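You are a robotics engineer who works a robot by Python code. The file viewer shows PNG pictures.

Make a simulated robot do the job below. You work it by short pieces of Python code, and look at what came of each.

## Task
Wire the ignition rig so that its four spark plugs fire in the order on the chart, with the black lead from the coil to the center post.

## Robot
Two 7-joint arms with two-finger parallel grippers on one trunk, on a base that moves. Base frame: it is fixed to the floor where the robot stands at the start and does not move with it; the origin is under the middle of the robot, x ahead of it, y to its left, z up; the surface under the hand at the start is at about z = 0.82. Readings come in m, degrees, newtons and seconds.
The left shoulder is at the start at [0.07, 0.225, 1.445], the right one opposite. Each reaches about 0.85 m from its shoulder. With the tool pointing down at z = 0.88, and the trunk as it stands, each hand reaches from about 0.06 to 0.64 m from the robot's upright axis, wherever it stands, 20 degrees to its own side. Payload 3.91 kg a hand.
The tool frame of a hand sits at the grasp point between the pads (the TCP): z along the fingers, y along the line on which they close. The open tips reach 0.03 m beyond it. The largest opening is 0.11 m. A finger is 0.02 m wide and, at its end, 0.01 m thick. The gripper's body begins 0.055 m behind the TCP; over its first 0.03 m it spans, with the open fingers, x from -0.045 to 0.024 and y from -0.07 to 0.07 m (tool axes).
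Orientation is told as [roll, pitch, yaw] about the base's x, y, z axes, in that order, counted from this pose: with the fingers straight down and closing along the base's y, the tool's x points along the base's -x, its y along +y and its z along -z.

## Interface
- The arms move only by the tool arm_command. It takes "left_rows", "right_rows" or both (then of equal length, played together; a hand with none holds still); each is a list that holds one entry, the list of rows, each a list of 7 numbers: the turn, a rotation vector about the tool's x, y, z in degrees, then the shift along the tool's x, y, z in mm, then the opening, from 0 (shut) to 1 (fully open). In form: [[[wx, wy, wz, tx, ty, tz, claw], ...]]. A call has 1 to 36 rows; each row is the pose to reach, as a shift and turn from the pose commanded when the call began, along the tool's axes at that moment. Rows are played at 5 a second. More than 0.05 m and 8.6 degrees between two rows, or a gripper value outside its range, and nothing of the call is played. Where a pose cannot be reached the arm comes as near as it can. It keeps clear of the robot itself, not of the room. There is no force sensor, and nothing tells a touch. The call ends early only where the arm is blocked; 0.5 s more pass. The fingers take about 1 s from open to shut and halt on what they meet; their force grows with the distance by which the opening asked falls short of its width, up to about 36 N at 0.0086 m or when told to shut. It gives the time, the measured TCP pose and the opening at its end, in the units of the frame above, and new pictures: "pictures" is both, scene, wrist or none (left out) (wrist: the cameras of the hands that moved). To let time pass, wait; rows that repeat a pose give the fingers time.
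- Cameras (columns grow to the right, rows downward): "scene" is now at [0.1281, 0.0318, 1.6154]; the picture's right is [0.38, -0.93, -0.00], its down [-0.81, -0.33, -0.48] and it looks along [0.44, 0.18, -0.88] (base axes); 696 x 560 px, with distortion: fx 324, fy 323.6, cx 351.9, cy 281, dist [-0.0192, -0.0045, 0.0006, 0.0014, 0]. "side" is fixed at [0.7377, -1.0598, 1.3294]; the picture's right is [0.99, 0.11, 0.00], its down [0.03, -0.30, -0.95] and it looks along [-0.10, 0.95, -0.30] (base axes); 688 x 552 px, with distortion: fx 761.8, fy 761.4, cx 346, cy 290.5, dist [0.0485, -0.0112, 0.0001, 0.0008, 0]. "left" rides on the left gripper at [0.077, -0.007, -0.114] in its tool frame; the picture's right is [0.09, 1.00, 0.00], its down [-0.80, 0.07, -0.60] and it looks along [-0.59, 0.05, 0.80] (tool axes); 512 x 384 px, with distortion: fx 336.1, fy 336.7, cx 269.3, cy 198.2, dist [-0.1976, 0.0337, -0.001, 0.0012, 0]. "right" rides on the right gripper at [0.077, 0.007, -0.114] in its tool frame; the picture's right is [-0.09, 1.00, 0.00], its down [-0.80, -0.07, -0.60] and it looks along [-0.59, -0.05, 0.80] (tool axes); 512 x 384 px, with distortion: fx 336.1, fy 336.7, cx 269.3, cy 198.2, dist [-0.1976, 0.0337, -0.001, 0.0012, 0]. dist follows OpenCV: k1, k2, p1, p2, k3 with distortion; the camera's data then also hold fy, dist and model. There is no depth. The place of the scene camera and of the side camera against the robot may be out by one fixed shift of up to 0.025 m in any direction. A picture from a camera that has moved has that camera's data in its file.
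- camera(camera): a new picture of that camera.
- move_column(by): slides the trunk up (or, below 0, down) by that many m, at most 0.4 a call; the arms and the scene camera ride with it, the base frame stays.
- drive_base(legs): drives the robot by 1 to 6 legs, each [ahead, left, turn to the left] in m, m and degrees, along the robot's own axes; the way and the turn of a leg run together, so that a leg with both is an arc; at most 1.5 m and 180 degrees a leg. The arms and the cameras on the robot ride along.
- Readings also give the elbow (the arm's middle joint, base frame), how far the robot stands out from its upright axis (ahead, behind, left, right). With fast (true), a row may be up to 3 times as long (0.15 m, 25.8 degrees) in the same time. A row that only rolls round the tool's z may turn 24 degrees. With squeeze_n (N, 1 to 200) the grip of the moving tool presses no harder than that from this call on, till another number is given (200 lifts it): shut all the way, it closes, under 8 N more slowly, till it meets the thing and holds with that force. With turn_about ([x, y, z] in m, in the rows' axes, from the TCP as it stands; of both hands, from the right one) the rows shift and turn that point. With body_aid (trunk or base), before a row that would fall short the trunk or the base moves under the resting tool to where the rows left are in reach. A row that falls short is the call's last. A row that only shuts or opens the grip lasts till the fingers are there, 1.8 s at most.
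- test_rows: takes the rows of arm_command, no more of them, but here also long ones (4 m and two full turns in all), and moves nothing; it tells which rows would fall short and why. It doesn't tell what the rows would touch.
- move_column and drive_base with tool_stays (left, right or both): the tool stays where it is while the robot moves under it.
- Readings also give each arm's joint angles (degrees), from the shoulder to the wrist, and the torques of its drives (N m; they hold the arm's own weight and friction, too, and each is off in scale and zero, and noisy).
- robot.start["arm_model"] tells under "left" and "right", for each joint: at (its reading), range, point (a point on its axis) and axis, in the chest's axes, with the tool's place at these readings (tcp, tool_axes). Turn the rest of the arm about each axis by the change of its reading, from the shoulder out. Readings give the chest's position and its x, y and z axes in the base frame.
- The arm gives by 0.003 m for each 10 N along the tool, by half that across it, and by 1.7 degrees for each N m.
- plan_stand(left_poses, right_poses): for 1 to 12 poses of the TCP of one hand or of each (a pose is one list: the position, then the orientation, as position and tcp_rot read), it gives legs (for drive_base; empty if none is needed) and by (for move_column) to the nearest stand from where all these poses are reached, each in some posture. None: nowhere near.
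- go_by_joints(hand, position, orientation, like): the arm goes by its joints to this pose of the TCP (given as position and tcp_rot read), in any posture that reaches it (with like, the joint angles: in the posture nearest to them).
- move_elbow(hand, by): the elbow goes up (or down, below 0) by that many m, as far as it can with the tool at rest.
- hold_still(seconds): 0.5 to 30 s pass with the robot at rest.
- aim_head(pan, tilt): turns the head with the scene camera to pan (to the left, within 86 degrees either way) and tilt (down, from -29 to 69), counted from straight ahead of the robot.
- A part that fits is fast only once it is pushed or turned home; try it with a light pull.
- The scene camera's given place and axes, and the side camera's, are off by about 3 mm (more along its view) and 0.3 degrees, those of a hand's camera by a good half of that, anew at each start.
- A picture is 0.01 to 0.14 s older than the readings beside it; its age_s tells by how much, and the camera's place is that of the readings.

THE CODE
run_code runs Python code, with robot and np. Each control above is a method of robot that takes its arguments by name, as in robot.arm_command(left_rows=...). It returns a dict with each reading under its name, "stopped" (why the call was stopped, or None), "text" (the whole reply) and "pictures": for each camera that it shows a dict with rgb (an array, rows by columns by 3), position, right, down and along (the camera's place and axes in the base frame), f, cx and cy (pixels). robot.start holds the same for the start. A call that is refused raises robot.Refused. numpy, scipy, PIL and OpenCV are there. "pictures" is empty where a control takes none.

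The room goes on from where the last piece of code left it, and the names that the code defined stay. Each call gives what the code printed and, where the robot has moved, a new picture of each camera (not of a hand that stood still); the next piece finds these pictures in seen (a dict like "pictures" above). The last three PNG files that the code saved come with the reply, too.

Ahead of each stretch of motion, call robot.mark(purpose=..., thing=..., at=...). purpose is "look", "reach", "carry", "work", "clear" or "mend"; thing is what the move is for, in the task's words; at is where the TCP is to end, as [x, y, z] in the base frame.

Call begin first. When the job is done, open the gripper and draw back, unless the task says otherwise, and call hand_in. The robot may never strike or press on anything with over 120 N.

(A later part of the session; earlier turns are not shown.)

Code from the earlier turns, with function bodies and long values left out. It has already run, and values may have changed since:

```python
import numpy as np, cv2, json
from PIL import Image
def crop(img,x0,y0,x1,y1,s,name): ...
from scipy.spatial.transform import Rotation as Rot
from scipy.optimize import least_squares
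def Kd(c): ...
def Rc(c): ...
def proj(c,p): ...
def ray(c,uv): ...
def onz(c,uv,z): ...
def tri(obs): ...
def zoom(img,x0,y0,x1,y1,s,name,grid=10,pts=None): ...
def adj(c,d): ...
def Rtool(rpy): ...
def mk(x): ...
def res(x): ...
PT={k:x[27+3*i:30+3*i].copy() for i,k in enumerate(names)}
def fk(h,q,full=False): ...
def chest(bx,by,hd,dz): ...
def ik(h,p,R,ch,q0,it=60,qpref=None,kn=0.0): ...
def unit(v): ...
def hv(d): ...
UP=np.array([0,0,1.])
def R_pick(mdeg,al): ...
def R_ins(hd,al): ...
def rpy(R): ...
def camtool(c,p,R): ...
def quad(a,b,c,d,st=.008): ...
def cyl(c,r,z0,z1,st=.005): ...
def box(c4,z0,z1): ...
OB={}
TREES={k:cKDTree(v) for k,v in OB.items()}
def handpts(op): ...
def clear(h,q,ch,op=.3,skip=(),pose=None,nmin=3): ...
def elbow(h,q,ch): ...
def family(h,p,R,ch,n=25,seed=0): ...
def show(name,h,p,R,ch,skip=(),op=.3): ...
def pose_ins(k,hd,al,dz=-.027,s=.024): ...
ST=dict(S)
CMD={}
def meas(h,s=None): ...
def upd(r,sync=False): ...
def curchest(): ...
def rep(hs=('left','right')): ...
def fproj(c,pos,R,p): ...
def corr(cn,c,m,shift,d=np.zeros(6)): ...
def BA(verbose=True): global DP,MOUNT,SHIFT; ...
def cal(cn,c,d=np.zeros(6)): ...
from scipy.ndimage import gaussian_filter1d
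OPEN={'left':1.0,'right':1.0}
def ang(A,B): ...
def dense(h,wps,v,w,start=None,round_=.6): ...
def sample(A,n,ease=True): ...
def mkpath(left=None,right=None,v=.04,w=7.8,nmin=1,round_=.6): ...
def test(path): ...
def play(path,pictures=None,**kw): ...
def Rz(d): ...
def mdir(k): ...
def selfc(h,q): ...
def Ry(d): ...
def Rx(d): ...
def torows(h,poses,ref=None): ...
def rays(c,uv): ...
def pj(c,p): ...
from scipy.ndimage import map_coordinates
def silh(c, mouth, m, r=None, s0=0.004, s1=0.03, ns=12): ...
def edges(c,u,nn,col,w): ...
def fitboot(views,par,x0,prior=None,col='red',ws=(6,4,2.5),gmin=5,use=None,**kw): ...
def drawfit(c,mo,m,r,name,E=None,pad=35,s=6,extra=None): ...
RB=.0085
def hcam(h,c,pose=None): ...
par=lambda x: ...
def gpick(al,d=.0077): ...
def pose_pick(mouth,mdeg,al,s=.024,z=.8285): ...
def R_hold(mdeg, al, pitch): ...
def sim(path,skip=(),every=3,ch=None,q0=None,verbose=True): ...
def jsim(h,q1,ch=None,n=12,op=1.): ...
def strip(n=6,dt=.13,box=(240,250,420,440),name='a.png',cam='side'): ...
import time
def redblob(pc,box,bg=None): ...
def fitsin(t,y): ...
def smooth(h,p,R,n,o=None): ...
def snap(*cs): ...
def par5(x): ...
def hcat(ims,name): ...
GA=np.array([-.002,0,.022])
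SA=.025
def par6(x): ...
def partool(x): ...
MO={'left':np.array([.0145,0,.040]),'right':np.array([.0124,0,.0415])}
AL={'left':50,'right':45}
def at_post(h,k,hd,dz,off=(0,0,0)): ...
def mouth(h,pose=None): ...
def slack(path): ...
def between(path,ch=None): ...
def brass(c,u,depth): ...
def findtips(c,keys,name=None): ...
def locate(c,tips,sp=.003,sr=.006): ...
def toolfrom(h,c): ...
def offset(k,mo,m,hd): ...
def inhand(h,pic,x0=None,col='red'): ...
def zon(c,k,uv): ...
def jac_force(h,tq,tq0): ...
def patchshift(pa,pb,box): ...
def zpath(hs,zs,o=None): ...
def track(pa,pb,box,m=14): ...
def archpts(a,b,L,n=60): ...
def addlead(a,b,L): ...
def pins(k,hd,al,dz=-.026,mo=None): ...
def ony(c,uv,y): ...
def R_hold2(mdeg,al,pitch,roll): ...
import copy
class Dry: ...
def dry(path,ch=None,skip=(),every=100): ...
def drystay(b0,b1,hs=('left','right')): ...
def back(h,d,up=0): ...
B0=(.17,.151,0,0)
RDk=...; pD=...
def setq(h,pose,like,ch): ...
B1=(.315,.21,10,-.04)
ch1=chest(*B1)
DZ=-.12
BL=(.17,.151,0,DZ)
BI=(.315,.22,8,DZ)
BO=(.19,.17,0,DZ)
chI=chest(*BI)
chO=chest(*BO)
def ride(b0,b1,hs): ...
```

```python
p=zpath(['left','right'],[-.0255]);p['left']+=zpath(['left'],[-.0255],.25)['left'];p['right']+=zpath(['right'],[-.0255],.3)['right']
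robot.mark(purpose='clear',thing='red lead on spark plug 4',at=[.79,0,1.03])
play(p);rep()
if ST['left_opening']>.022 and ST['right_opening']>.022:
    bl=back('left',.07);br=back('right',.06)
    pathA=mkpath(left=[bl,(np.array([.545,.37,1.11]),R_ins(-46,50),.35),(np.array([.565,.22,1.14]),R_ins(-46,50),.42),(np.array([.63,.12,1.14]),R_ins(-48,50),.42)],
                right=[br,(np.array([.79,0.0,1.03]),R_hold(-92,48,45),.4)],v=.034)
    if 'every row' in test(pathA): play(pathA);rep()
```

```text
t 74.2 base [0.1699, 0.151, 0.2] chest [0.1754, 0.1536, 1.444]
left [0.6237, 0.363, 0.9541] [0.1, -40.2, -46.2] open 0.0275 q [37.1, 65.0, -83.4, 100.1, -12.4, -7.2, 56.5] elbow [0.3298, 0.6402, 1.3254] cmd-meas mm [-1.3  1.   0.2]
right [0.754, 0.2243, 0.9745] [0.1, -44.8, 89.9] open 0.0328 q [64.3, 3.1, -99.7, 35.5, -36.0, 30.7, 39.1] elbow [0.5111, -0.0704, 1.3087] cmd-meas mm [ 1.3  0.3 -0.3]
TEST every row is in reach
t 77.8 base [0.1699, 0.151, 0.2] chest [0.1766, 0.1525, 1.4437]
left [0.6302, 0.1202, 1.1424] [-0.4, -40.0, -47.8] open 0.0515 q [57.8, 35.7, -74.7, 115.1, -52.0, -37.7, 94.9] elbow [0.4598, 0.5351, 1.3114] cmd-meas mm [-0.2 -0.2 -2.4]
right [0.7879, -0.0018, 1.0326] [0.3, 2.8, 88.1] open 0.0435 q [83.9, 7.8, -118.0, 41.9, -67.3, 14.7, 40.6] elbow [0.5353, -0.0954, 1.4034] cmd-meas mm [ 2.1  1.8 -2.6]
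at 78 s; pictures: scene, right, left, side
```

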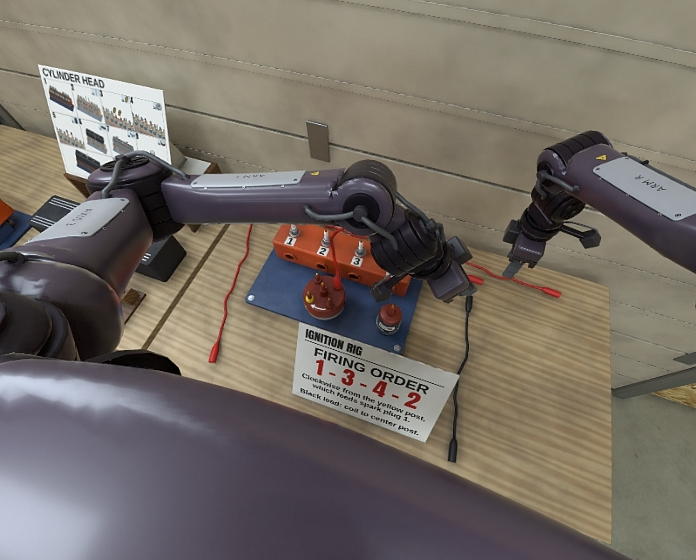

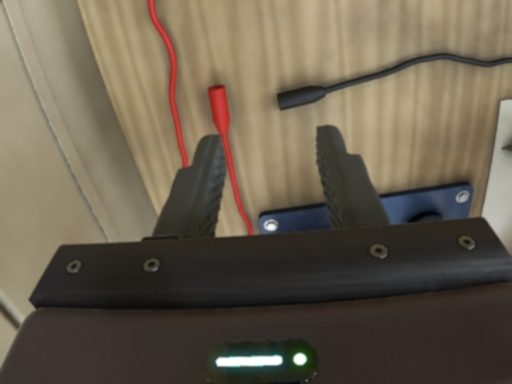

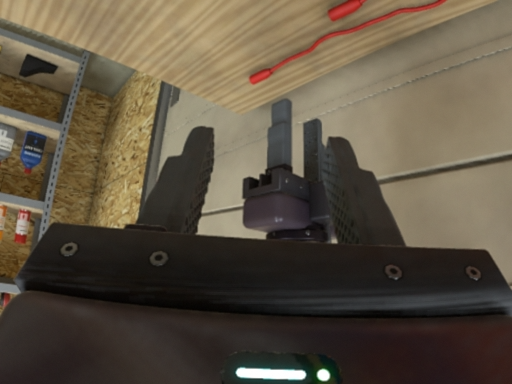

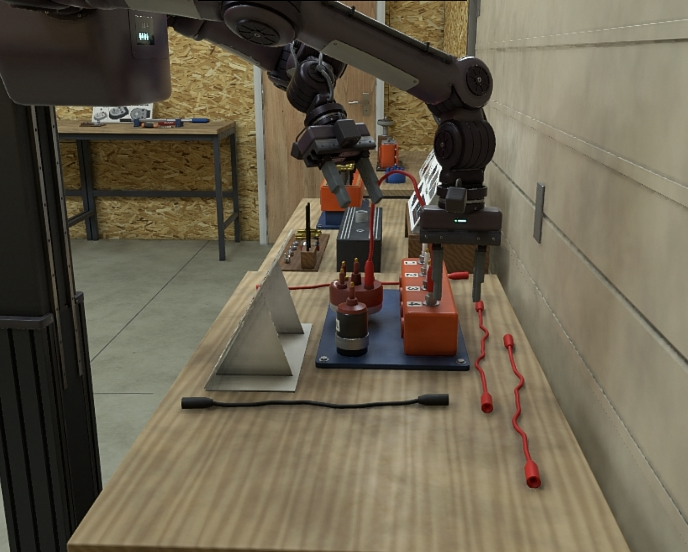

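```python
zoom(seen['side']['rgb'],325,160,450,310,7,'a.png')
robot.mark(purpose='reach',thing='red lead for spark plug 2 (step in to reach it)',at=list(pD))
r=upd(robot.move_column(by=-.12,tool_stays='both'));print(r['text'].splitlines()[-1]);rep()
if not r.get('stopped'):
    r=upd(robot.drive_base(legs=[[.146,.062,8]],tool_stays='both'));print(r['text'].splitlines()[-1]);rep()
```

```text
head pan, tilt: [22.3, 61.3]
t 80.3 base [0.1699, 0.151, 0.2] chest [0.1769, 0.1522, 1.3256]
left [0.6304, 0.1197, 1.1427] [0.0, -40.2, -48.0] open 0.0455 q [71.9, 31.4, -65.0, 119.5, -75.5, -28.4, 116.8] elbow [0.4944, 0.519, 1.2514] cmd-meas mm [-0.4  0.3 -2.7]
right [0.7884, -0.0038, 1.031] [0.3, 2.8, 88.1] open 0.0435 q [97.9, 13.4, -115.4, 54.9, -76.8, 17.8, 43.6] elbow [0.5378, -0.1252, 1.3577] cmd-meas mm [ 1.6  3.8 -1. ]
head pan, tilt: [22.3, 61.3]
t 84.2 base [0.3109, 0.2215, 8.0] chest [0.3158, 0.2216, 1.3261]
left [0.6292, 0.1184, 1.1406] [0.2, -39.8, -47.9] open 0.0455 q [83.0, 2.9, -78.3, 125.4, -84.8, -35.2, 150.1] elbow [0.6468, 0.4918, 1.2906] cmd-meas mm [ 0.8  1.6 -0.6]
right [0.7887, -0.0028, 1.0316] [0.3, 2.9, 87.9] open 0.0435 q [104.5, 58.4, -113.8, 109.5, -79.4, 2.0, 59.9] elbow [0.6145, -0.2117, 1.361] cmd-meas mm [ 1.3  2.8 -1.6]
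at 84 s; pictures: scene, left, side, a.png
```

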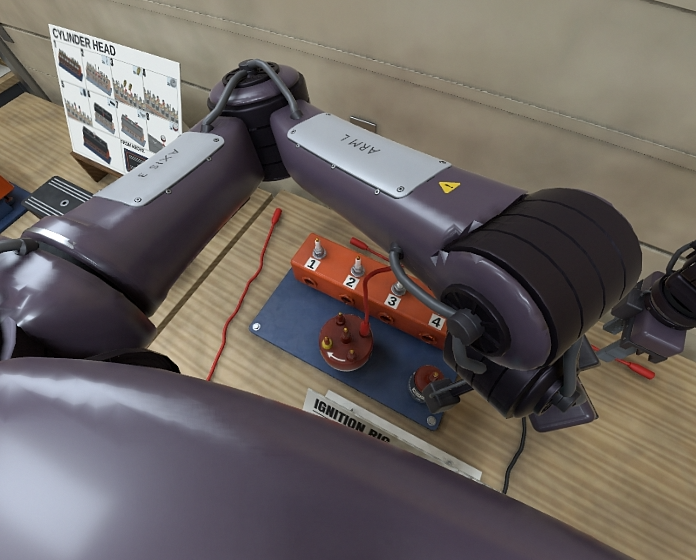

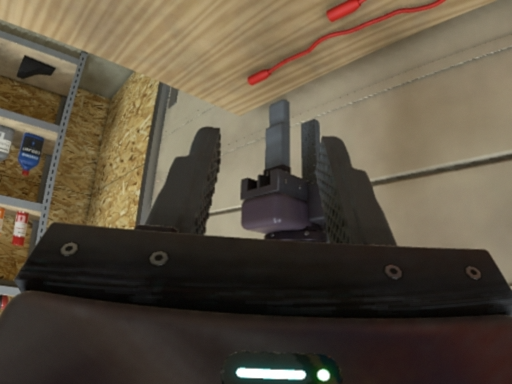

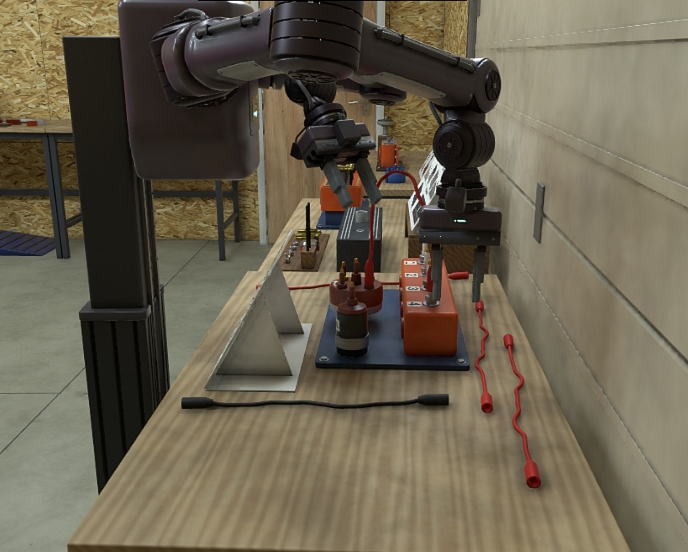

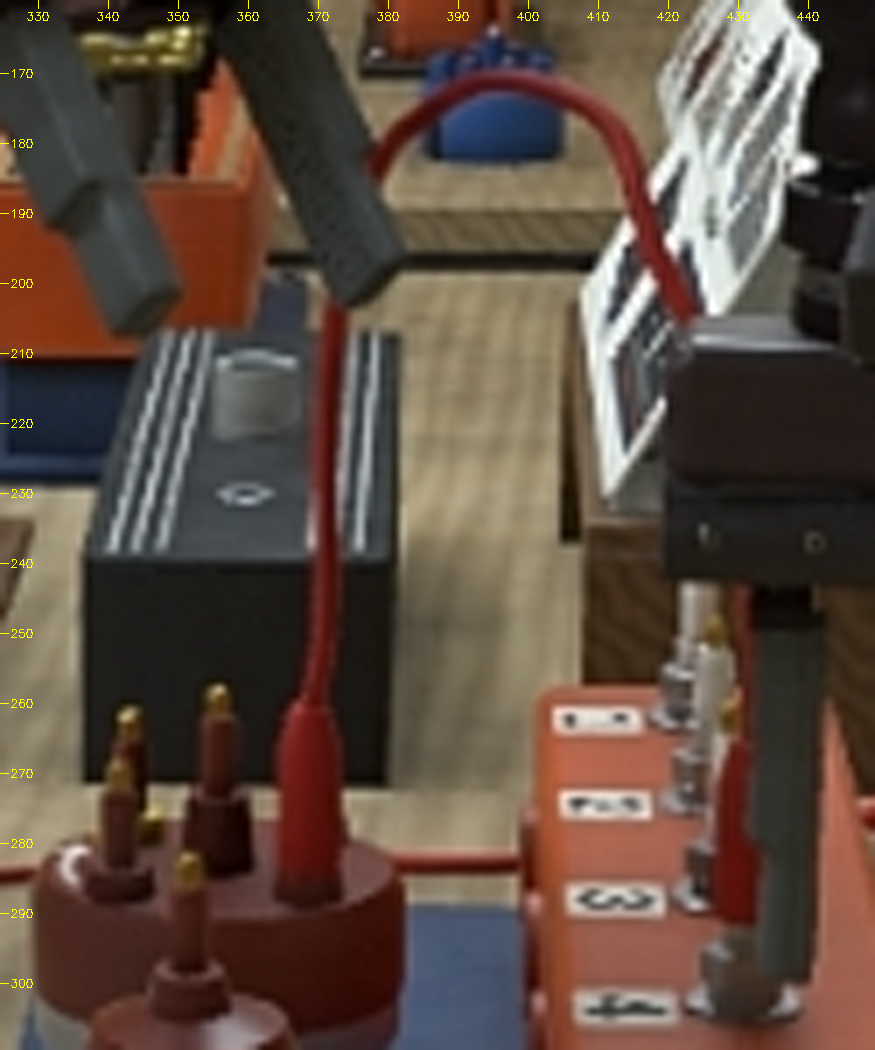

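```python
CMD['right']=(np.array([.7885,-.0028,1.0316]),Rtool([.3,2.85,88.0]));CMD['left']=(np.array([.6296,.119,1.1412]),Rtool([.1,-39.9,-47.9]))
pD,RDk=pose_pick((.8824,-.200),-91.8,48)
path=mkpath(right=[(pD+[-.002,.010,.05],RDk,.38)],v=.03,w=6.5)
sim(path,every=2);t=test(path)
if 'every row' in t:
    robot.mark(purpose='reach',thing='red lead for spark plug 2 (first boot)',at=list(pD))
    play(path);rep(['right'])
    V=snap('right','side');c=hcam('right',V['right'])
    parT=lambda x:(np.array([x[0],x[1],x[3]]),hv(x[2]),RB)
    xx,D=fitboot([c],parT,[.8824,-.200,-91.8,.8285],np.array([.01,.01,10,.01]),ws=(12,8,4,2.5));drawfit(c,*parT(xx),'a.png',pad=50,s=5)
```

```text
r 0 [ 0.793 -0.009  1.026] [ 104.   56. -115.  106.  -80.    1.   59.] e0.000 [ 0.62 -0.2   1.36] [('h:wall', 0.148), ('a:wall', 0.153)]
r 2 [ 0.816 -0.047  0.992] [ 100.   48. -120.   96.  -81.   -4.   57.] e0.000 [ 0.65 -0.17  1.35] [('a:wall', 0.121), ('h:wall', 0.124)]
r 4 [ 0.841 -0.086  0.956] [  95.   39. -125.   83.  -82.   -9.   55.] e0.000 [ 0.68 -0.14  1.34] [('a:wall', 0.09), ('h:wall', 0.1)]
r 6 [ 0.866 -0.126  0.921] [  88.   29. -131.   66.  -81.  -12.   52.] e0.000 [ 0.7  -0.09  1.3 ] [('a:wall', 0.062), ('h:table', 0.071)]
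r 8 [ 0.882 -0.15   0.898] [  81.   22. -135.   51.  -81.  -12.   48.] e0.000 [ 0.7  -0.05  1.27] [('a:wall', 0.046), ('h:table', 0.051)]
right worst ('a:wall', 0.046, 8) self 0.089
TEST every row is in reach
t 87.0 base [0.3108, 0.2215, 8.0] chest [0.3187, 0.221, 1.3288]
right [0.8809, -0.1489, 0.8981] [0.1, 48.0, 88.1] open 0.0414 q [81.6, 21.9, -137.7, 52.9, -79.5, -10.0, 50.3] elbow [0.7019, -0.0528, 1.2735] cmd-meas mm [ 0.7 -1.5  0.2]
fit [  0.8833  -0.1999 -91.6154   0.8316] n [31] med res px 0.03
at 87 s; pictures: scene, right, side, a.png
```

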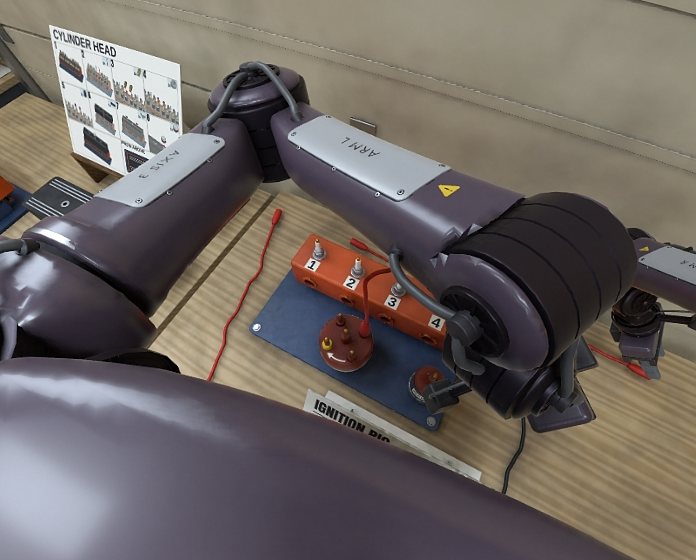

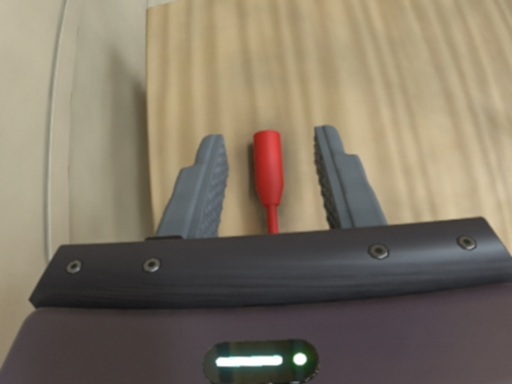

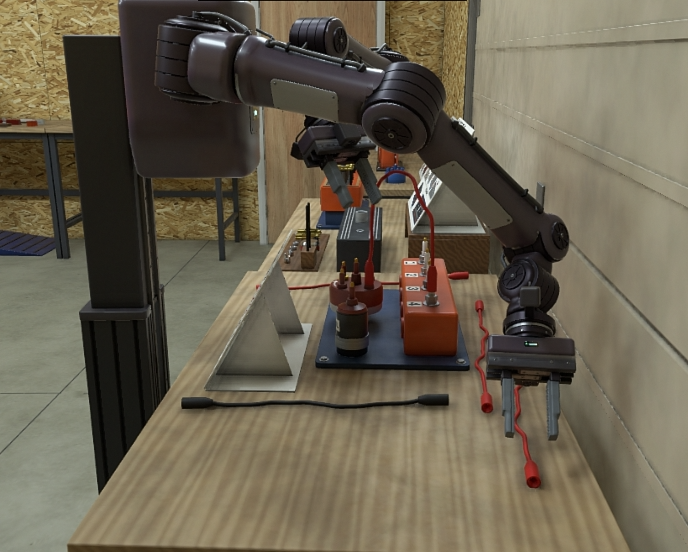

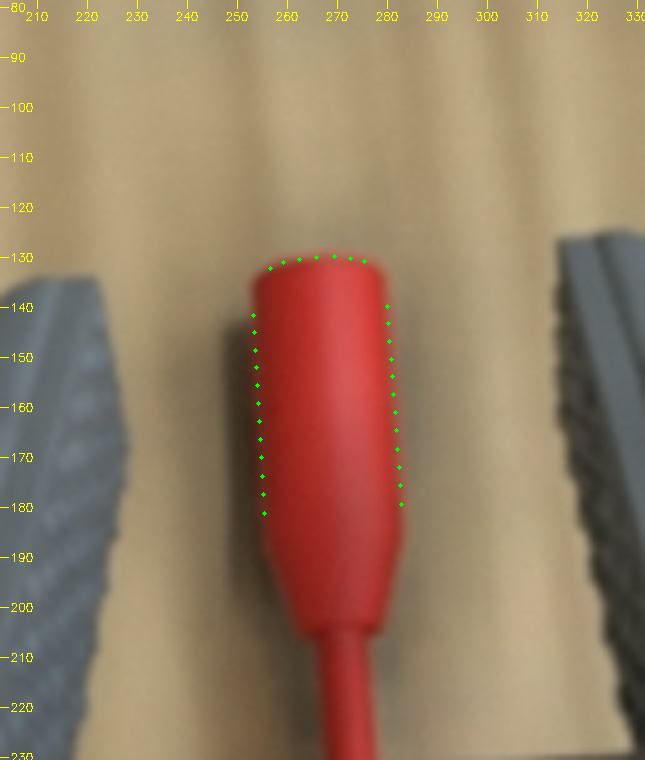

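```python
pg,Rg=pose_pick((.8836,-.2002),-91.6,48,z=.8295)
path=mkpath(right=[(pg,Rg,.32)],v=.016);path['right']+=[(pg,Rg,0.)]
if 'every row' in test(path): play(path);rep(['right'])
V=snap('right');AL['right']=48;a=np.radians(48);MO['right']=gpick(48)+.024*np.array([np.cos(a),0,np.sin(a)]);print(MO['right'])
xr=inhand('right',V['right']);Pgrip=V
```

```text
TEST every row is in reach
t 89.8 base [0.3108, 0.2215, 8.0] chest [0.3174, 0.2222, 1.3245]
right [0.8854, -0.1584, 0.8485] [0.7, 47.9, 88.9] open 0.0152 q [72.1, 19.1, -133.3, 38.9, -76.0, -12.5, 43.2] elbow [0.691, -0.036, 1.2247] cmd-meas mm [-0.7 -2.2  0.8]
[0.0118 0.     0.0427]
fit [ 0.0128  0.0007  0.041  47.9567  0.0071] n [23] med res px 0.09
at 90 s; pictures: scene, right, side
```

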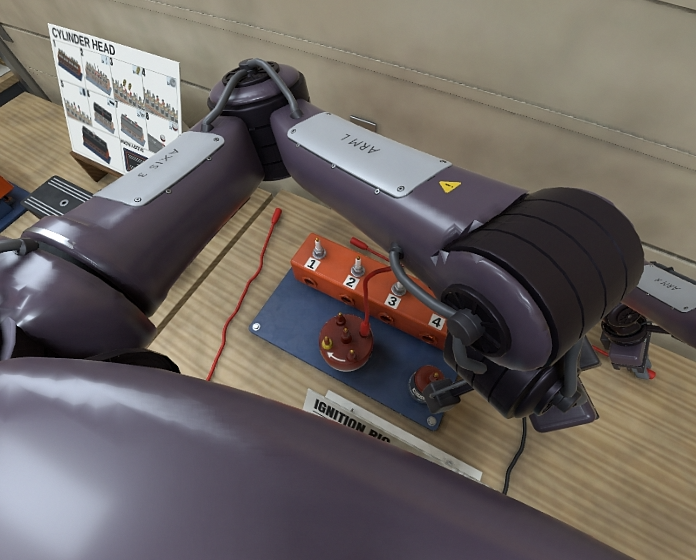

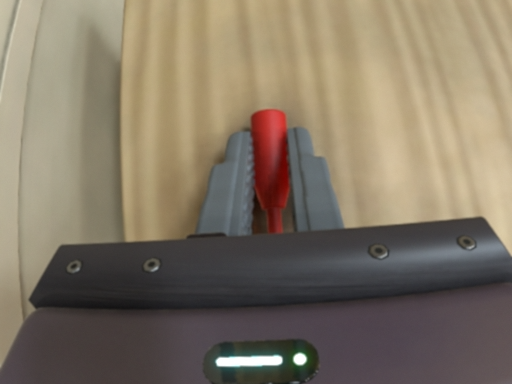

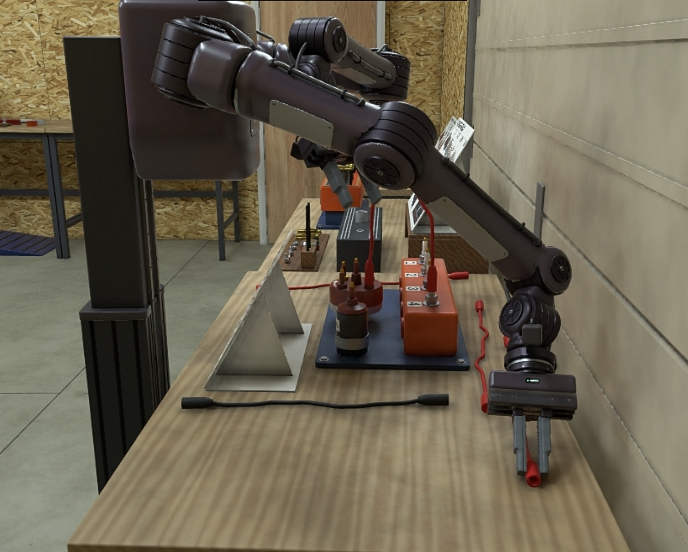

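```python
p0,R0_=CMD['right']
path=mkpath(right=[(p0+[-.002,0,.05],R0_),(np.array([.875,-.205,1.10]),R_hold2(-82,48,0,45))],v=.028,w=6.5)
with Dry():
    dry(path,skip=('table',),every=2);drystay((.311,.2215,8,DZ),BO)
    dry(mkpath(right=[(np.array([.875,-.2,1.28]),R_hold2(-80,48,0,55)),(np.array([.79,-.17,1.46]),R_hold2(-65,48,0,60))]),chO,every=3)
t=test(path)
```

```text
r 0 [ 0.884 -0.161  0.858] [  73.   20. -133.   40.  -77.  -13.   43.] e0.000 [ 0.69 -0.04  1.23] [('a:wall', 0.045), ('h:wall', 0.06)]
r 2 [ 0.882 -0.163  0.91 ] [  83.   28. -132.   58.  -81.  -18.   50.] e0.000 [ 0.7  -0.08  1.28] [('a:wall', 0.053), ('h:wall', 0.066)]
r 4 [ 0.88  -0.175  0.962] [  94.   39. -133.   78.  -81.  -29.   60.] e0.000 [ 0.68 -0.13  1.32] [('h:wall', 0.077), ('a:wall', 0.086)]
r 6 [ 0.878 -0.186  1.015] [ 103.   48. -134.   92.  -81.  -39.   67.] e0.000 [ 0.65 -0.18  1.36] [('h:wall', 0.089), ('a:wall', 0.121)]
r 8 [ 0.876 -0.198  1.067] [ 112.   58. -136.  103.  -81.  -50.   70.] e0.000 [ 0.61 -0.22  1.37] [('h:wall', 0.104), ('a:wall', 0.155)]
r 10 [ 0.875 -0.205  1.1  ] [ 118.   65. -137.  109.  -79.  -57.   68.] e0.000 [ 0.58 -0.24  1.38] [('h:wall', 0.112), ('a:wall', 0.177)]
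right worst ('a:wall', 0.045, 0) self 0.056
stay left [ 80.  30. -74. 121. -71. -27. 124.] 0.0 [0.53 0.53 1.28] ('h:wFR', 0.112)
stay right [ 103.   29. -128.   72.  -68.  -42.   58.] 0.0 [ 0.53 -0.19  1.37] ('h:wall', 0.112)
r 0 [ 0.875 -0.205  1.112] [ 104.   30. -127.   74.  -68.  -42.   58.] e0.000 [ 0.52 -0.19  1.38] [('h:wall', 0.111), ('a:wall', 0.187)]
r 3 [ 0.875 -0.202  1.218] [ 115.   34. -124.   81.  -73.  -42.   58.] e0.000 [ 0.5  -0.21  1.43] [('h:wall', 0.11), ('a:wall', 0.199)]
r 6 [ 0.855 -0.193  1.322] [ 127.   40. -120.   89.  -77.  -40.   54.] e0.000 [ 0.46 -0.24  1.46] [('h:wall', 0.128), ('a:wall', 0.233)]
r 9 [ 0.809 -0.177  1.419] [ 140.   48. -114.   98.  -80.  -34.   47.] e0.000 [ 0.41 -0.27  1.48] [('a:wall', 0.297), ('a:chart', 0.352)]
r 11 [ 0.79 -0.17  1.46] [ 144.   50. -111.  100.  -81.  -30.   43.] e0.000 [ 0.39 -0.27  1.49] [('a:wall', 0.322), ('a:chart', 0.352)]
right worst ('h:wall', 0.11, 2) self 0.071
TEST every row is in reach
at 90 s; pictures: scene, side
```

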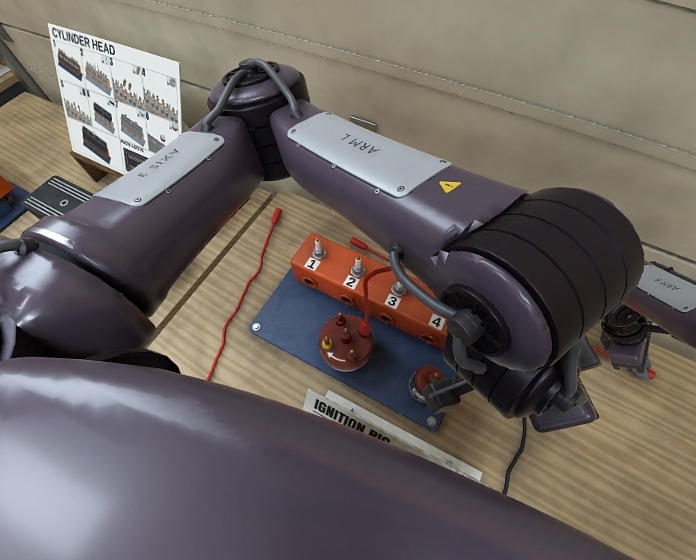

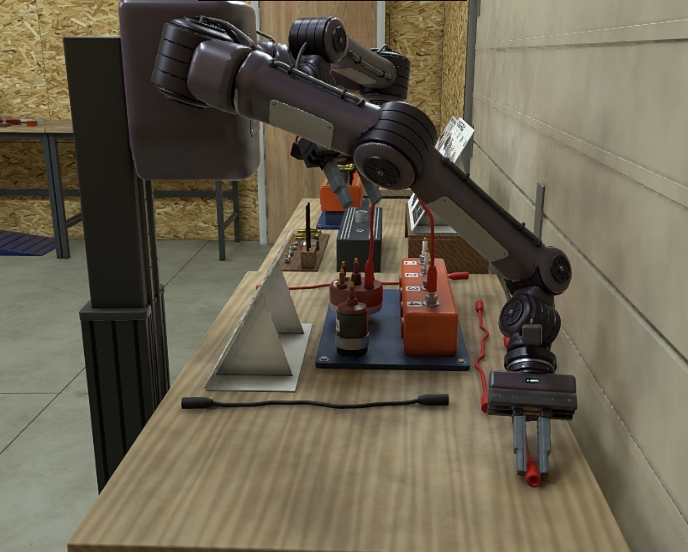

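```python
def leg(to):
    b=ST['robot x, y, heading'];d=np.array([to[0]-b[0],to[1]-b[1],0]);m=(to[2]+b[2])/2;d=Rz(-m)@d
    return [[float(d[0]),float(d[1]),float(to[2]-b[2])]]
robot.mark(purpose='carry',thing='red lead for spark plug 2 (lift so the other boot hangs free)',at=[.79,-.17,1.46])
if play(path):
    r=upd(robot.drive_base(legs=leg(BO),tool_stays='both'))
rep()
```

```text
t 95.9 base [0.192, 0.1764, 0.0] chest [0.1982, 0.172, 1.3261]
left [0.632, 0.1187, 1.1404] [0.5, -39.7, -47.9] open 0.0455 q [78.2, 28.3, -72.0, 121.0, -74.2, -28.8, 124.4] elbow [0.529, 0.5231, 1.2739] cmd-meas mm [-2.4  0.3  0.8]
right [0.8762, -0.2003, 1.0994] [-56.1, 31.8, 59.9] open 0.0152 q [102.7, 30.9, -125.1, 74.1, -69.4, -43.7, 58.2] elbow [0.5245, -0.1933, 1.371] cmd-meas mm [-1.2 -4.7  0.6]
at 96 s; pictures: scene, right, side
```

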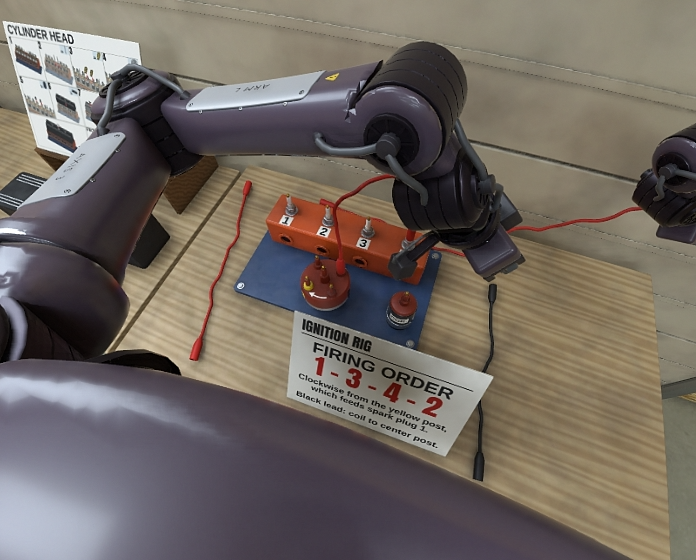

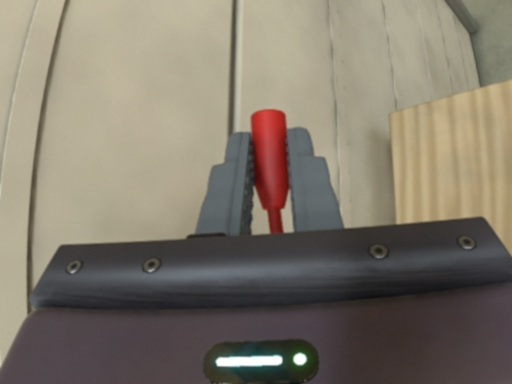

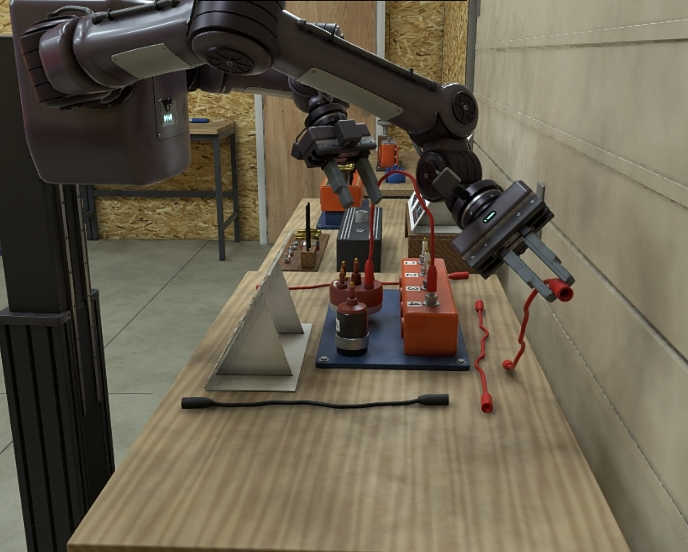

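```python
from scipy.interpolate import PchipInterpolator
def timed(h,keys):
    # keys: (row number, position, rotation[, opening]); smooth, starting and ending at rest
    T=[0]+[k[0] for k in keys];Ps=[CMD[h][0]]+[np.array(k[1],float) for k in keys];Rs=[CMD[h][1]]+[k[2] for k in keys]
    Os=[OPEN[h]]
    for k in keys:Os.append(k[3] if len(k)>3 else Os[-1])
    Q=Rot.from_matrix(Rs).as_quat()
    for i in range(1,len(Q)):
        if Q[i]@Q[i-1]<0:Q[i]*=-1
    A=np.c_[Ps,Q,Os];f=PchipInterpolator([-1]+T+[T[-1]+1],np.vstack([A[0],A,A[-1]]))
    o=[(b[:3],Rot.from_quat(b[3:7]).as_matrix(),float(np.clip(b[7],0,1))) for b in f(np.arange(1,T[-1]+1))]
    pr=[CMD[h]]+[x_[:2] for x_ in o]
    print(h,'max step',round(max(np.linalg.norm(a[0]-b[0]) for a,b in zip(pr,pr[1:])),3),round(max(ang(a[1],b[1]) for a,b in zip(pr,pr[1:])),1))
    return o
CMD['right']=meas('right');CMD['left']=meas('left')
Rh=R_hold2(-68,48,0,58);ph=np.array([.79,-.17,1.45])
path={'right':timed('right',[(6,[.876,-.2,1.19],R_hold2(-82,48,0,50)),(20,[.875,-.155,1.262],R_hold2(-82,48,0,52)),(36,ph,Rh)])}
sim(path,every=6);t=test(path)
if 'every row' in t:
    play(path);rep(['right']);strip(8,.1,(340,220,520,380))
```

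```text
right max step 0.021 1.4
r 0 [ 0.876 -0.2    1.105] [ 102.   30. -125.   73.  -69.  -43.   58.] e0.000 [ 0.53 -0.19  1.37] [('h:wall', 0.11), ('a:wall', 0.185)]
r 6 [ 0.876 -0.199  1.198] [ 112.   34. -122.   78.  -75.  -43.   59.] e0.000 [ 0.51 -0.21  1.41] [('h:wall', 0.109), ('a:wall', 0.192)]
r 12 [ 0.876 -0.177  1.228] [ 114.   31. -120.   78.  -80.  -42.   61.] e0.000 [ 0.51 -0.19  1.42] [('h:wall', 0.108), ('a:wall', 0.193)]
r 18 [ 0.875 -0.156  1.255] [ 118.   27. -122.   78.  -82.  -37.   64.] e0.000 [ 0.51 -0.17  1.45] [('h:wall', 0.107), ('a:wall', 0.193)]
r 24 [ 0.855 -0.158  1.322] [ 129.   31. -123.   86.  -82.  -33.   62.] e0.000 [ 0.48 -0.2   1.48] [('h:wall', 0.127), ('a:wall', 0.224)]
r 30 [ 0.81  -0.167  1.414] [ 143.   42. -120.   97.  -82.  -30.   52.] e0.000 [ 0.41 -0.24  1.51] [('a:wall', 0.288), ('a:chart', 0.352)]
r 35 [ 0.79 -0.17  1.45] [ 148.   46. -119.  100.  -82.  -27.   48.] e0.000 [ 0.39 -0.26  1.51] [('a:wall', 0.315), ('a:chart', 0.352)]
right worst ('h:wall', 0.107, 18) self 0.068
TEST every row is in reach
t 104.7 base [0.1921, 0.1765, 0.0] chest [0.1977, 0.17, 1.3256]
right [0.7903, -0.1716, 1.4493] [-67.2, 23.2, 68.7] open 0.0152 q [150.0, 46.2, -120.1, 100.9, -81.8, -26.4, 48.0] elbow [0.3812, -0.2575, 1.5117] cmd-meas mm [-0.3  1.6  0.7]
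at 106 s; pictures: scene, right, side, a.png
```

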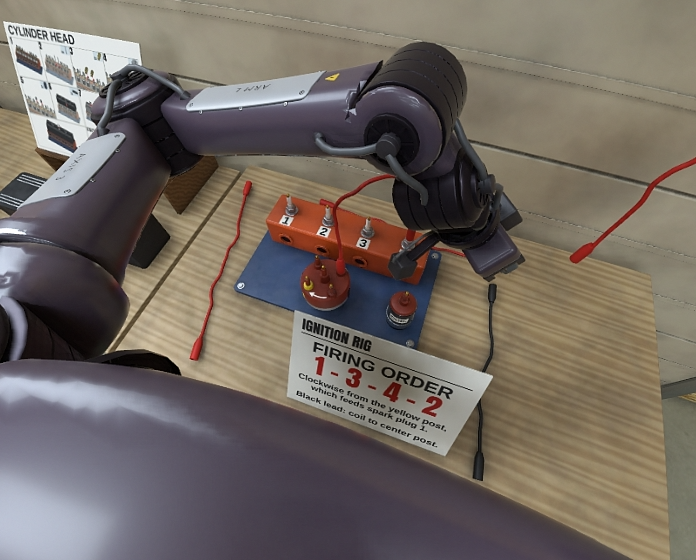

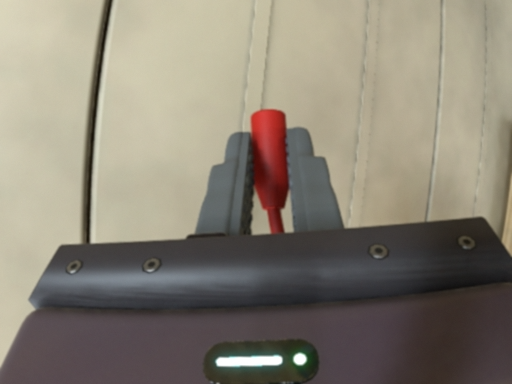

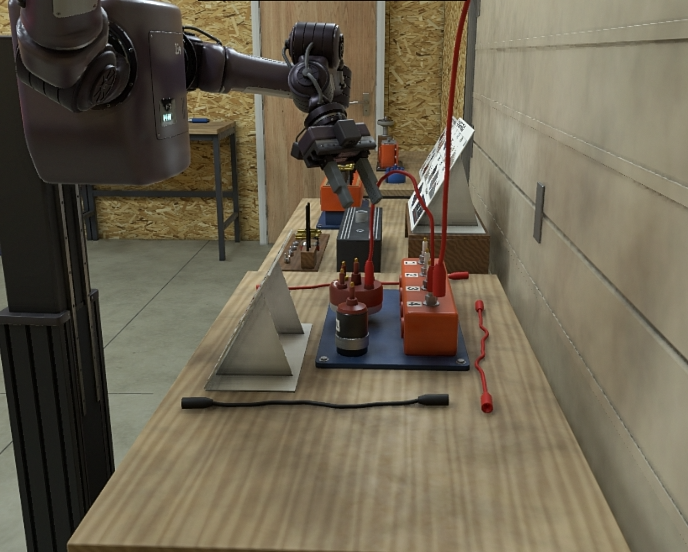

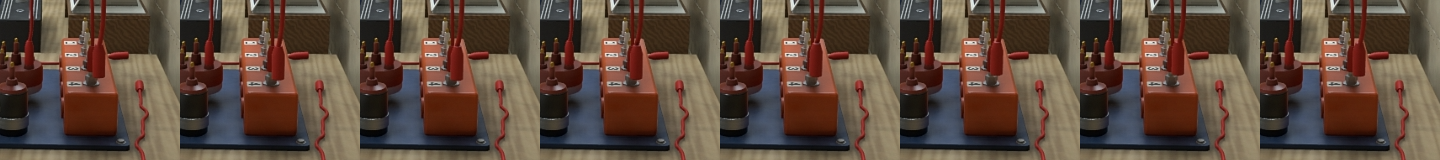

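```python
upd(robot.hold_still(seconds=3))
V=snap('scene','side','left')
cs=cal('side',V['side']);cc=cal('scene',V['scene']);cl=hcam('left',V['left'])
b,e=tri([(cs,(439,293)),(cc,(575,259))]);print(b,e)
for i in range(6):
    c=cal('scene',snap('scene')['scene']);print(redblob(c,(545,235,610,285))[0]);time.sleep(.1)
Image.fromarray(V['left']['rgb']).save('b.png')
```

```text
[ 0.7605 -0.0491  1.0234] [array([-0.4,  0.3]), array([ 0.1, -0.3])]
[584.25   253.4062]
[584.0882 253.5882]
[583.8529 253.7059]
[584.0571 253.6571]
[583.9211 253.7105]
[583.8889 253.75  ]
at 112 s; pictures: scene, side, b.png
```

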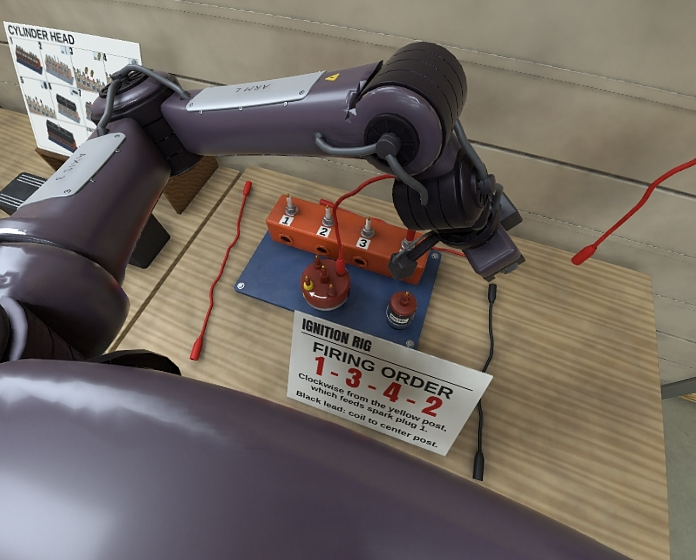

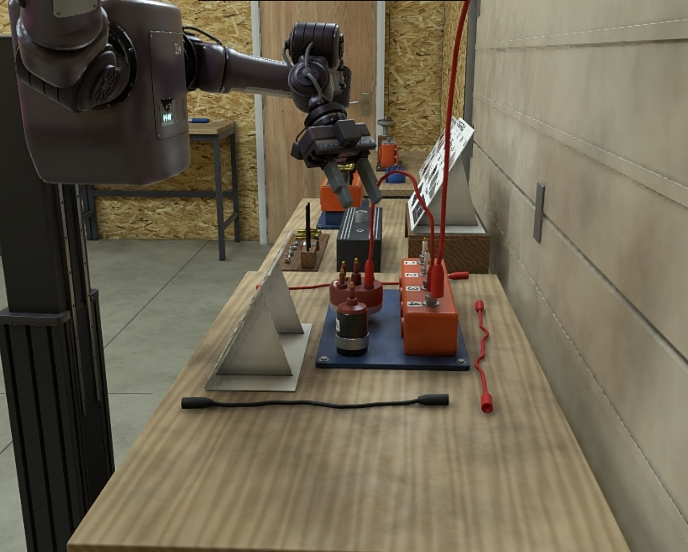

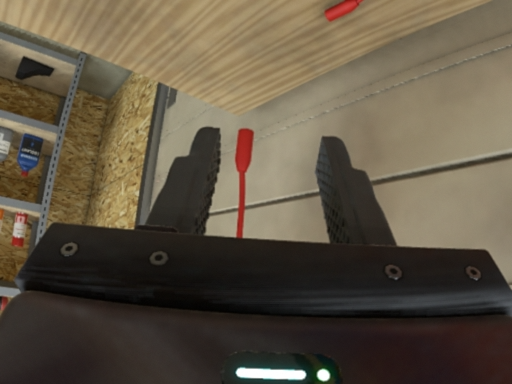

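```python
V=snap('scene','side','left')
cs=cal('side',V['side']);cc=cal('scene',V['scene']);cl=hcam('left',V['left'])
b,e=tri([(cs,(437.5,294.5)),(cc,(577,260)),(cl,(246,131))]);print(b,e)
xx,D=fitboot([cc,cl],par5,[*b,0,0],np.array([.01,.01,.01,.2,.2]),col='red',ws=(6,4,2.5,2))
hcat([drawfit(c,*par5(xx),None,pad=30,s=6) for c in(cs,cc,cl)],'a.png')
def R_air(m,hd,al):
    R=R_ins(hd,al);ax=np.cross(-UP,m);return Rot.from_rotvec(ax).as_matrix()@R
mo,m,_=par5(xx);Rl=R_air(m,-48,50);pg=mo-m*SA-Rl@GA
path=mkpath(left=[(pg-hv(-48)*.06+UP*.012,Rl,.42),(pg-hv(-48)*.003,Rl,.42)],v=.025)
sim(path,every=4);t=test(path)
```

```text
[ 0.7598 -0.051   1.0213] [array([0.6, 0.6]), array([-1.6, -0.1]), array([-1.8,  1.7])]
fit [ 0.7639 -0.054   1.0164 -0.0607  0.106 ] n [31, 31] med res px 0.12
l 0 [0.636 0.113 1.137] [ 78.  28. -73. 118. -73. -29. 122.] e0.000 [0.53 0.52 1.27] [('h:wFR', 0.112), ('a:wFR', 0.158)]
l 4 [0.683 0.045 1.098] [ 78.  13. -78.  97. -68. -30. 113.] e0.000 [0.55 0.44 1.27] [('a:wFR', 0.125), ('h:wFR', 0.139)]
l 8 [ 0.735 -0.023  1.065] [ 79.  -3. -82.  70. -61. -26. 102.] e0.000 [0.55 0.36 1.27] [('a:wFR', 0.11), ('a:chart', 0.195)]
l 10 [ 0.754 -0.045  1.059] [ 79.  -9. -83.  59. -58. -23.  98.] e0.000 [0.55 0.33 1.27] [('a:wFR', 0.111), ('a:chart', 0.198)]
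left worst ('a:wFR', 0.11, 7) self 0.1
TEST every row is in reach
at 116 s; pictures: scene, side, a.png
```

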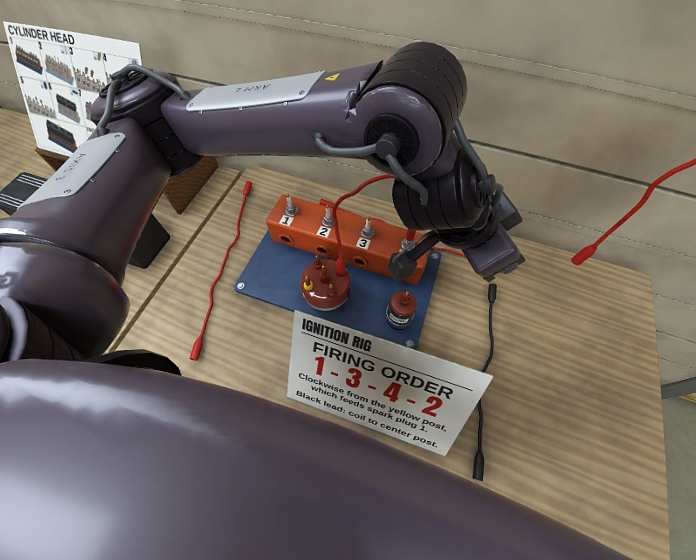

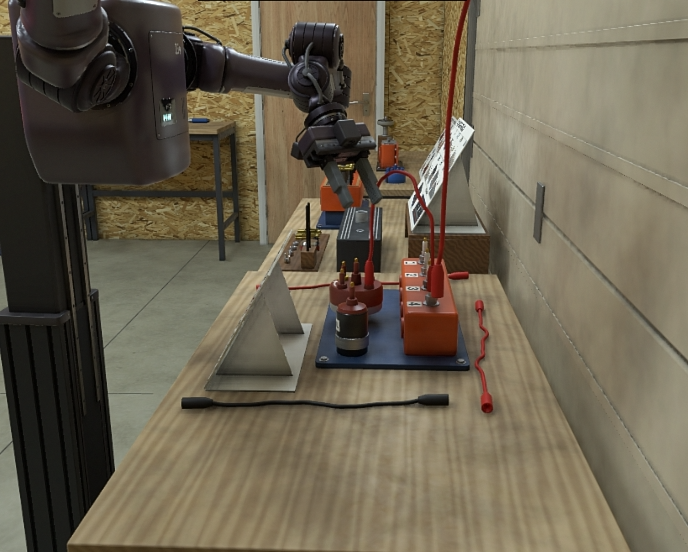

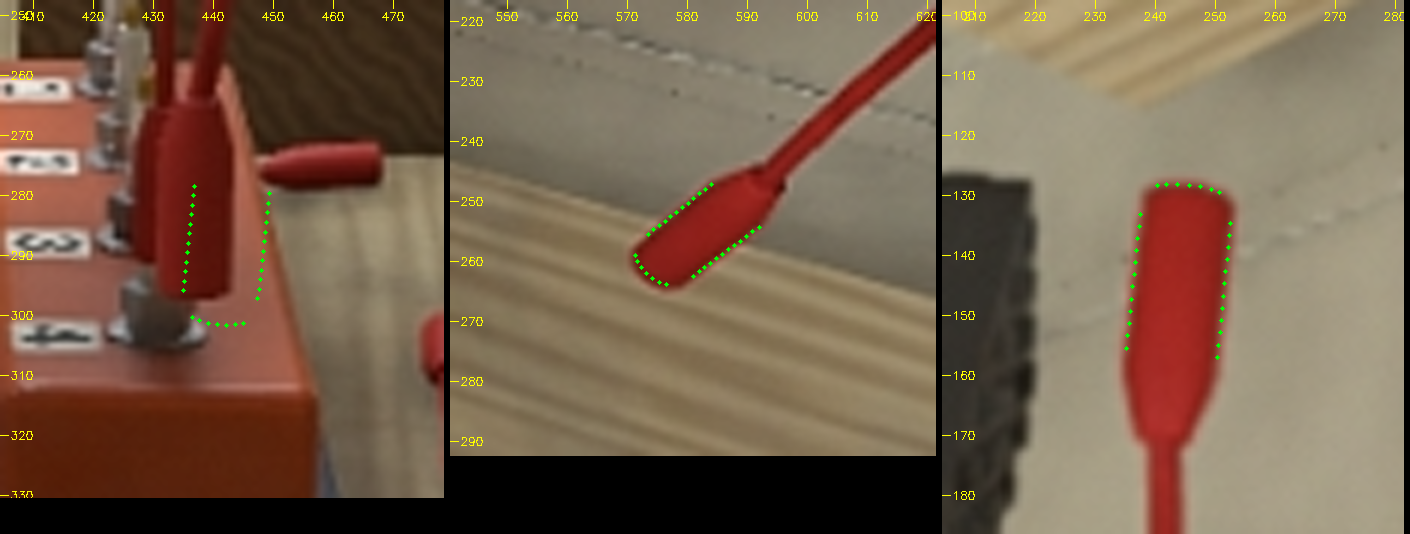

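```python
def edges(c,u,nn,col,w):
    im=c['rgb'].astype(float);col=c.get('col',col)
    t=np.arange(-w,w+.01,.1);E=[];G=[]
    if col=='any': Fs=[im[...,i] for i in range(3)]
    else: Fs=[im[...,0]-im[...,1] if col=='red' else -im[...,1] if col=='green' else -im.mean(2)]
    for a,n in zip(u,nn):
        p=a+t[:,None]*n;gs=[-gaussian_filter1d(map_coordinates(F,[p[:,1],p[:,0]],order=1,mode='nearest'),6,order=1,mode='nearest')*10 for F in Fs]
        g=np.linalg.norm(gs,axis=0) if col=='any' else gs[0]
        i=g.argmax();E.append(p[i]);G.append(g[i])
    return np.array(E),np.array(G)
def fithang(views,b,cols=None,**kw):
    # each camera may be off by a little: it gets its own small shift, so that shifts do not turn into tilt
    vs=[dict(v,col=c_) for v,c_ in zip(views,cols or ['red']*len(views))];x=np.r_[b,0,0,np.zeros(2*len(vs))];x0=x.copy()
    pri=np.r_[.01,.01,.01,.1,.1,np.repeat([1.0]*len(vs),2)]
    for w in(4,3,2,2):
        D=[]
        for i,c in enumerate(vs):
            u,nn,k=silh(c,*par5(x),**kw);E,G=edges(c,u+x[5+2*i:7+2*i],nn,'red',w);D.append((E,nn,G>5))
        def res(x): return np.concatenate([(((silh(c,*par5(x),**kw)[0]+x[5+2*i:7+2*i]-D[i][0])*D[i][1]).sum(1)/.3)[D[i][2]] for i,c in enumerate(vs)]+[(x-x0)/pri])
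        s=least_squares(res,x,x_scale=pri,loss='cauchy');x=s.x
    print('hang',x,[int(d[2].sum()) for d in D]);return x
xx=fithang([cs,cc,cl],[.759,-.051,1.021],['any','red','red'])
hcat([drawfit(c,*par5(xx),None,pad=30,s=6) for c in(cs,cc,cl)],'a.png')
```

```text
hang [ 0.7594 -0.0517  1.02    0.0206  0.0298 -1.0174 -0.404   0.1794  0.0904  1.931  -0.2498] [31, 31, 31]
at 116 s; pictures: a.png
```

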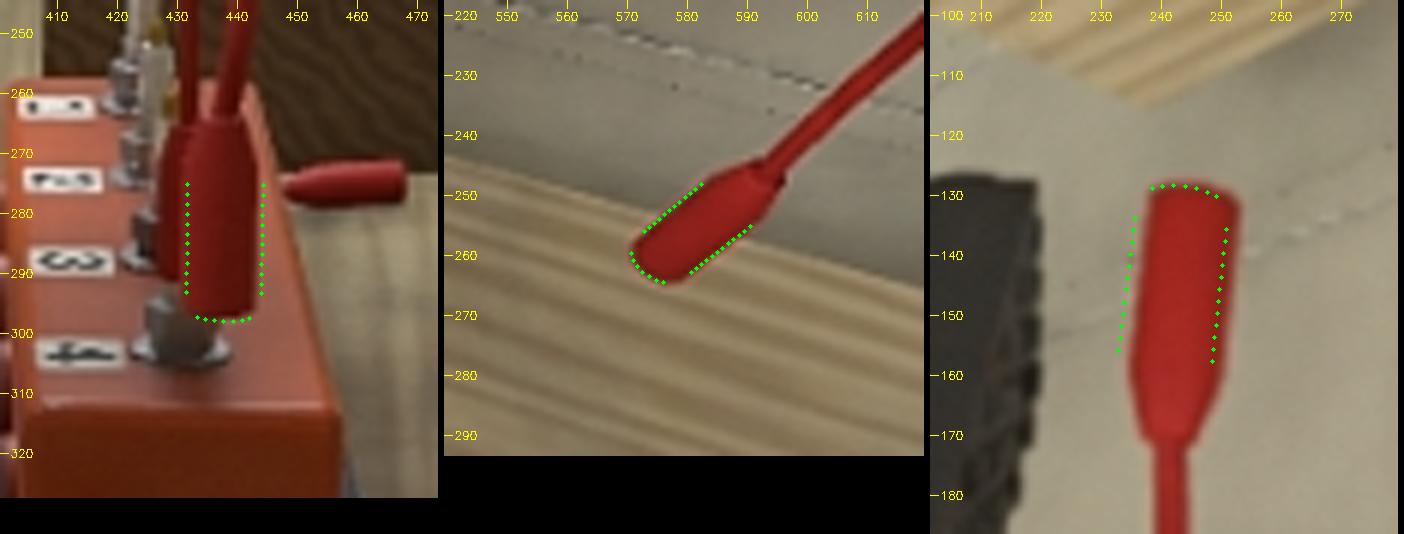

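```python
hdA=-48;mo=np.array([.7605,-.0502,1.0205]);Rl=R_ins(hdA,50);pg=mo+UP*SA-Rl@GA-hv(hdA)*.002
path=mkpath(left=[(pg-hv(hdA)*.06+UP*.012,Rl,.42),(pg,Rl,.42)],v=.025)
robot.mark(purpose='reach',thing='red lead for spark plug 2 (hanging boot)',at=list(pg))
play(path);rep(['left'])
def aircheck(hd,col='red'):
    V=snap('side','left');cl=hcam('left',V['left']);p,R=CMD['left'];want=p+R@GA-UP*SA
    xx,D=fitboot([cl],par5,[*want,0,0],np.array([.01,.01,.01,.03,.03]),ws=(12,8,4,2.5,2),col=col);d=xx[:3]-want
    print('boot minus wanted, mm: depth %.1f lat %.1f z %.1f'%(d@hv(hd)*1e3,d@hv(hd+90)*1e3,d[2]*1e3))
    cs=cal('side',V['side']);g=ST['left_opening']/2+.001
    tips=np.array([[sx*.01,sy*yy,.03] for sx in(-1,1) for sy in(-1,1) for yy in(g,g+.0085)])@R.T+p
    hcat([drawfit(cs,*par5(xx),None,pad=32,s=9,extra=pj(cs,tips)),drawfit(cl,*par5(xx),None,pad=40,s=4)],'a.png');return d
d=aircheck(hdA)
```

```text
t 119.4 base [0.1921, 0.1764, 0.0] chest [0.1978, 0.1687, 1.3255]
left [0.747, -0.0365, 1.0609] [0.0, -40.3, -48.3] open 0.0455 q [75.8, -0.7, -82.8, 72.6, -50.8, -27.7, 98.1] elbow [0.5525, 0.3758, 1.2575] cmd-meas mm [ 1.7 -0.6  0.2]
fit [ 0.759  -0.0489  1.0214  0.0072  0.0386] n [31] med res px 0.09
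boot minus wanted, mm: depth 0.0 lat -0.2 z 0.9
at 119 s; pictures: scene, left, side, a.png
```

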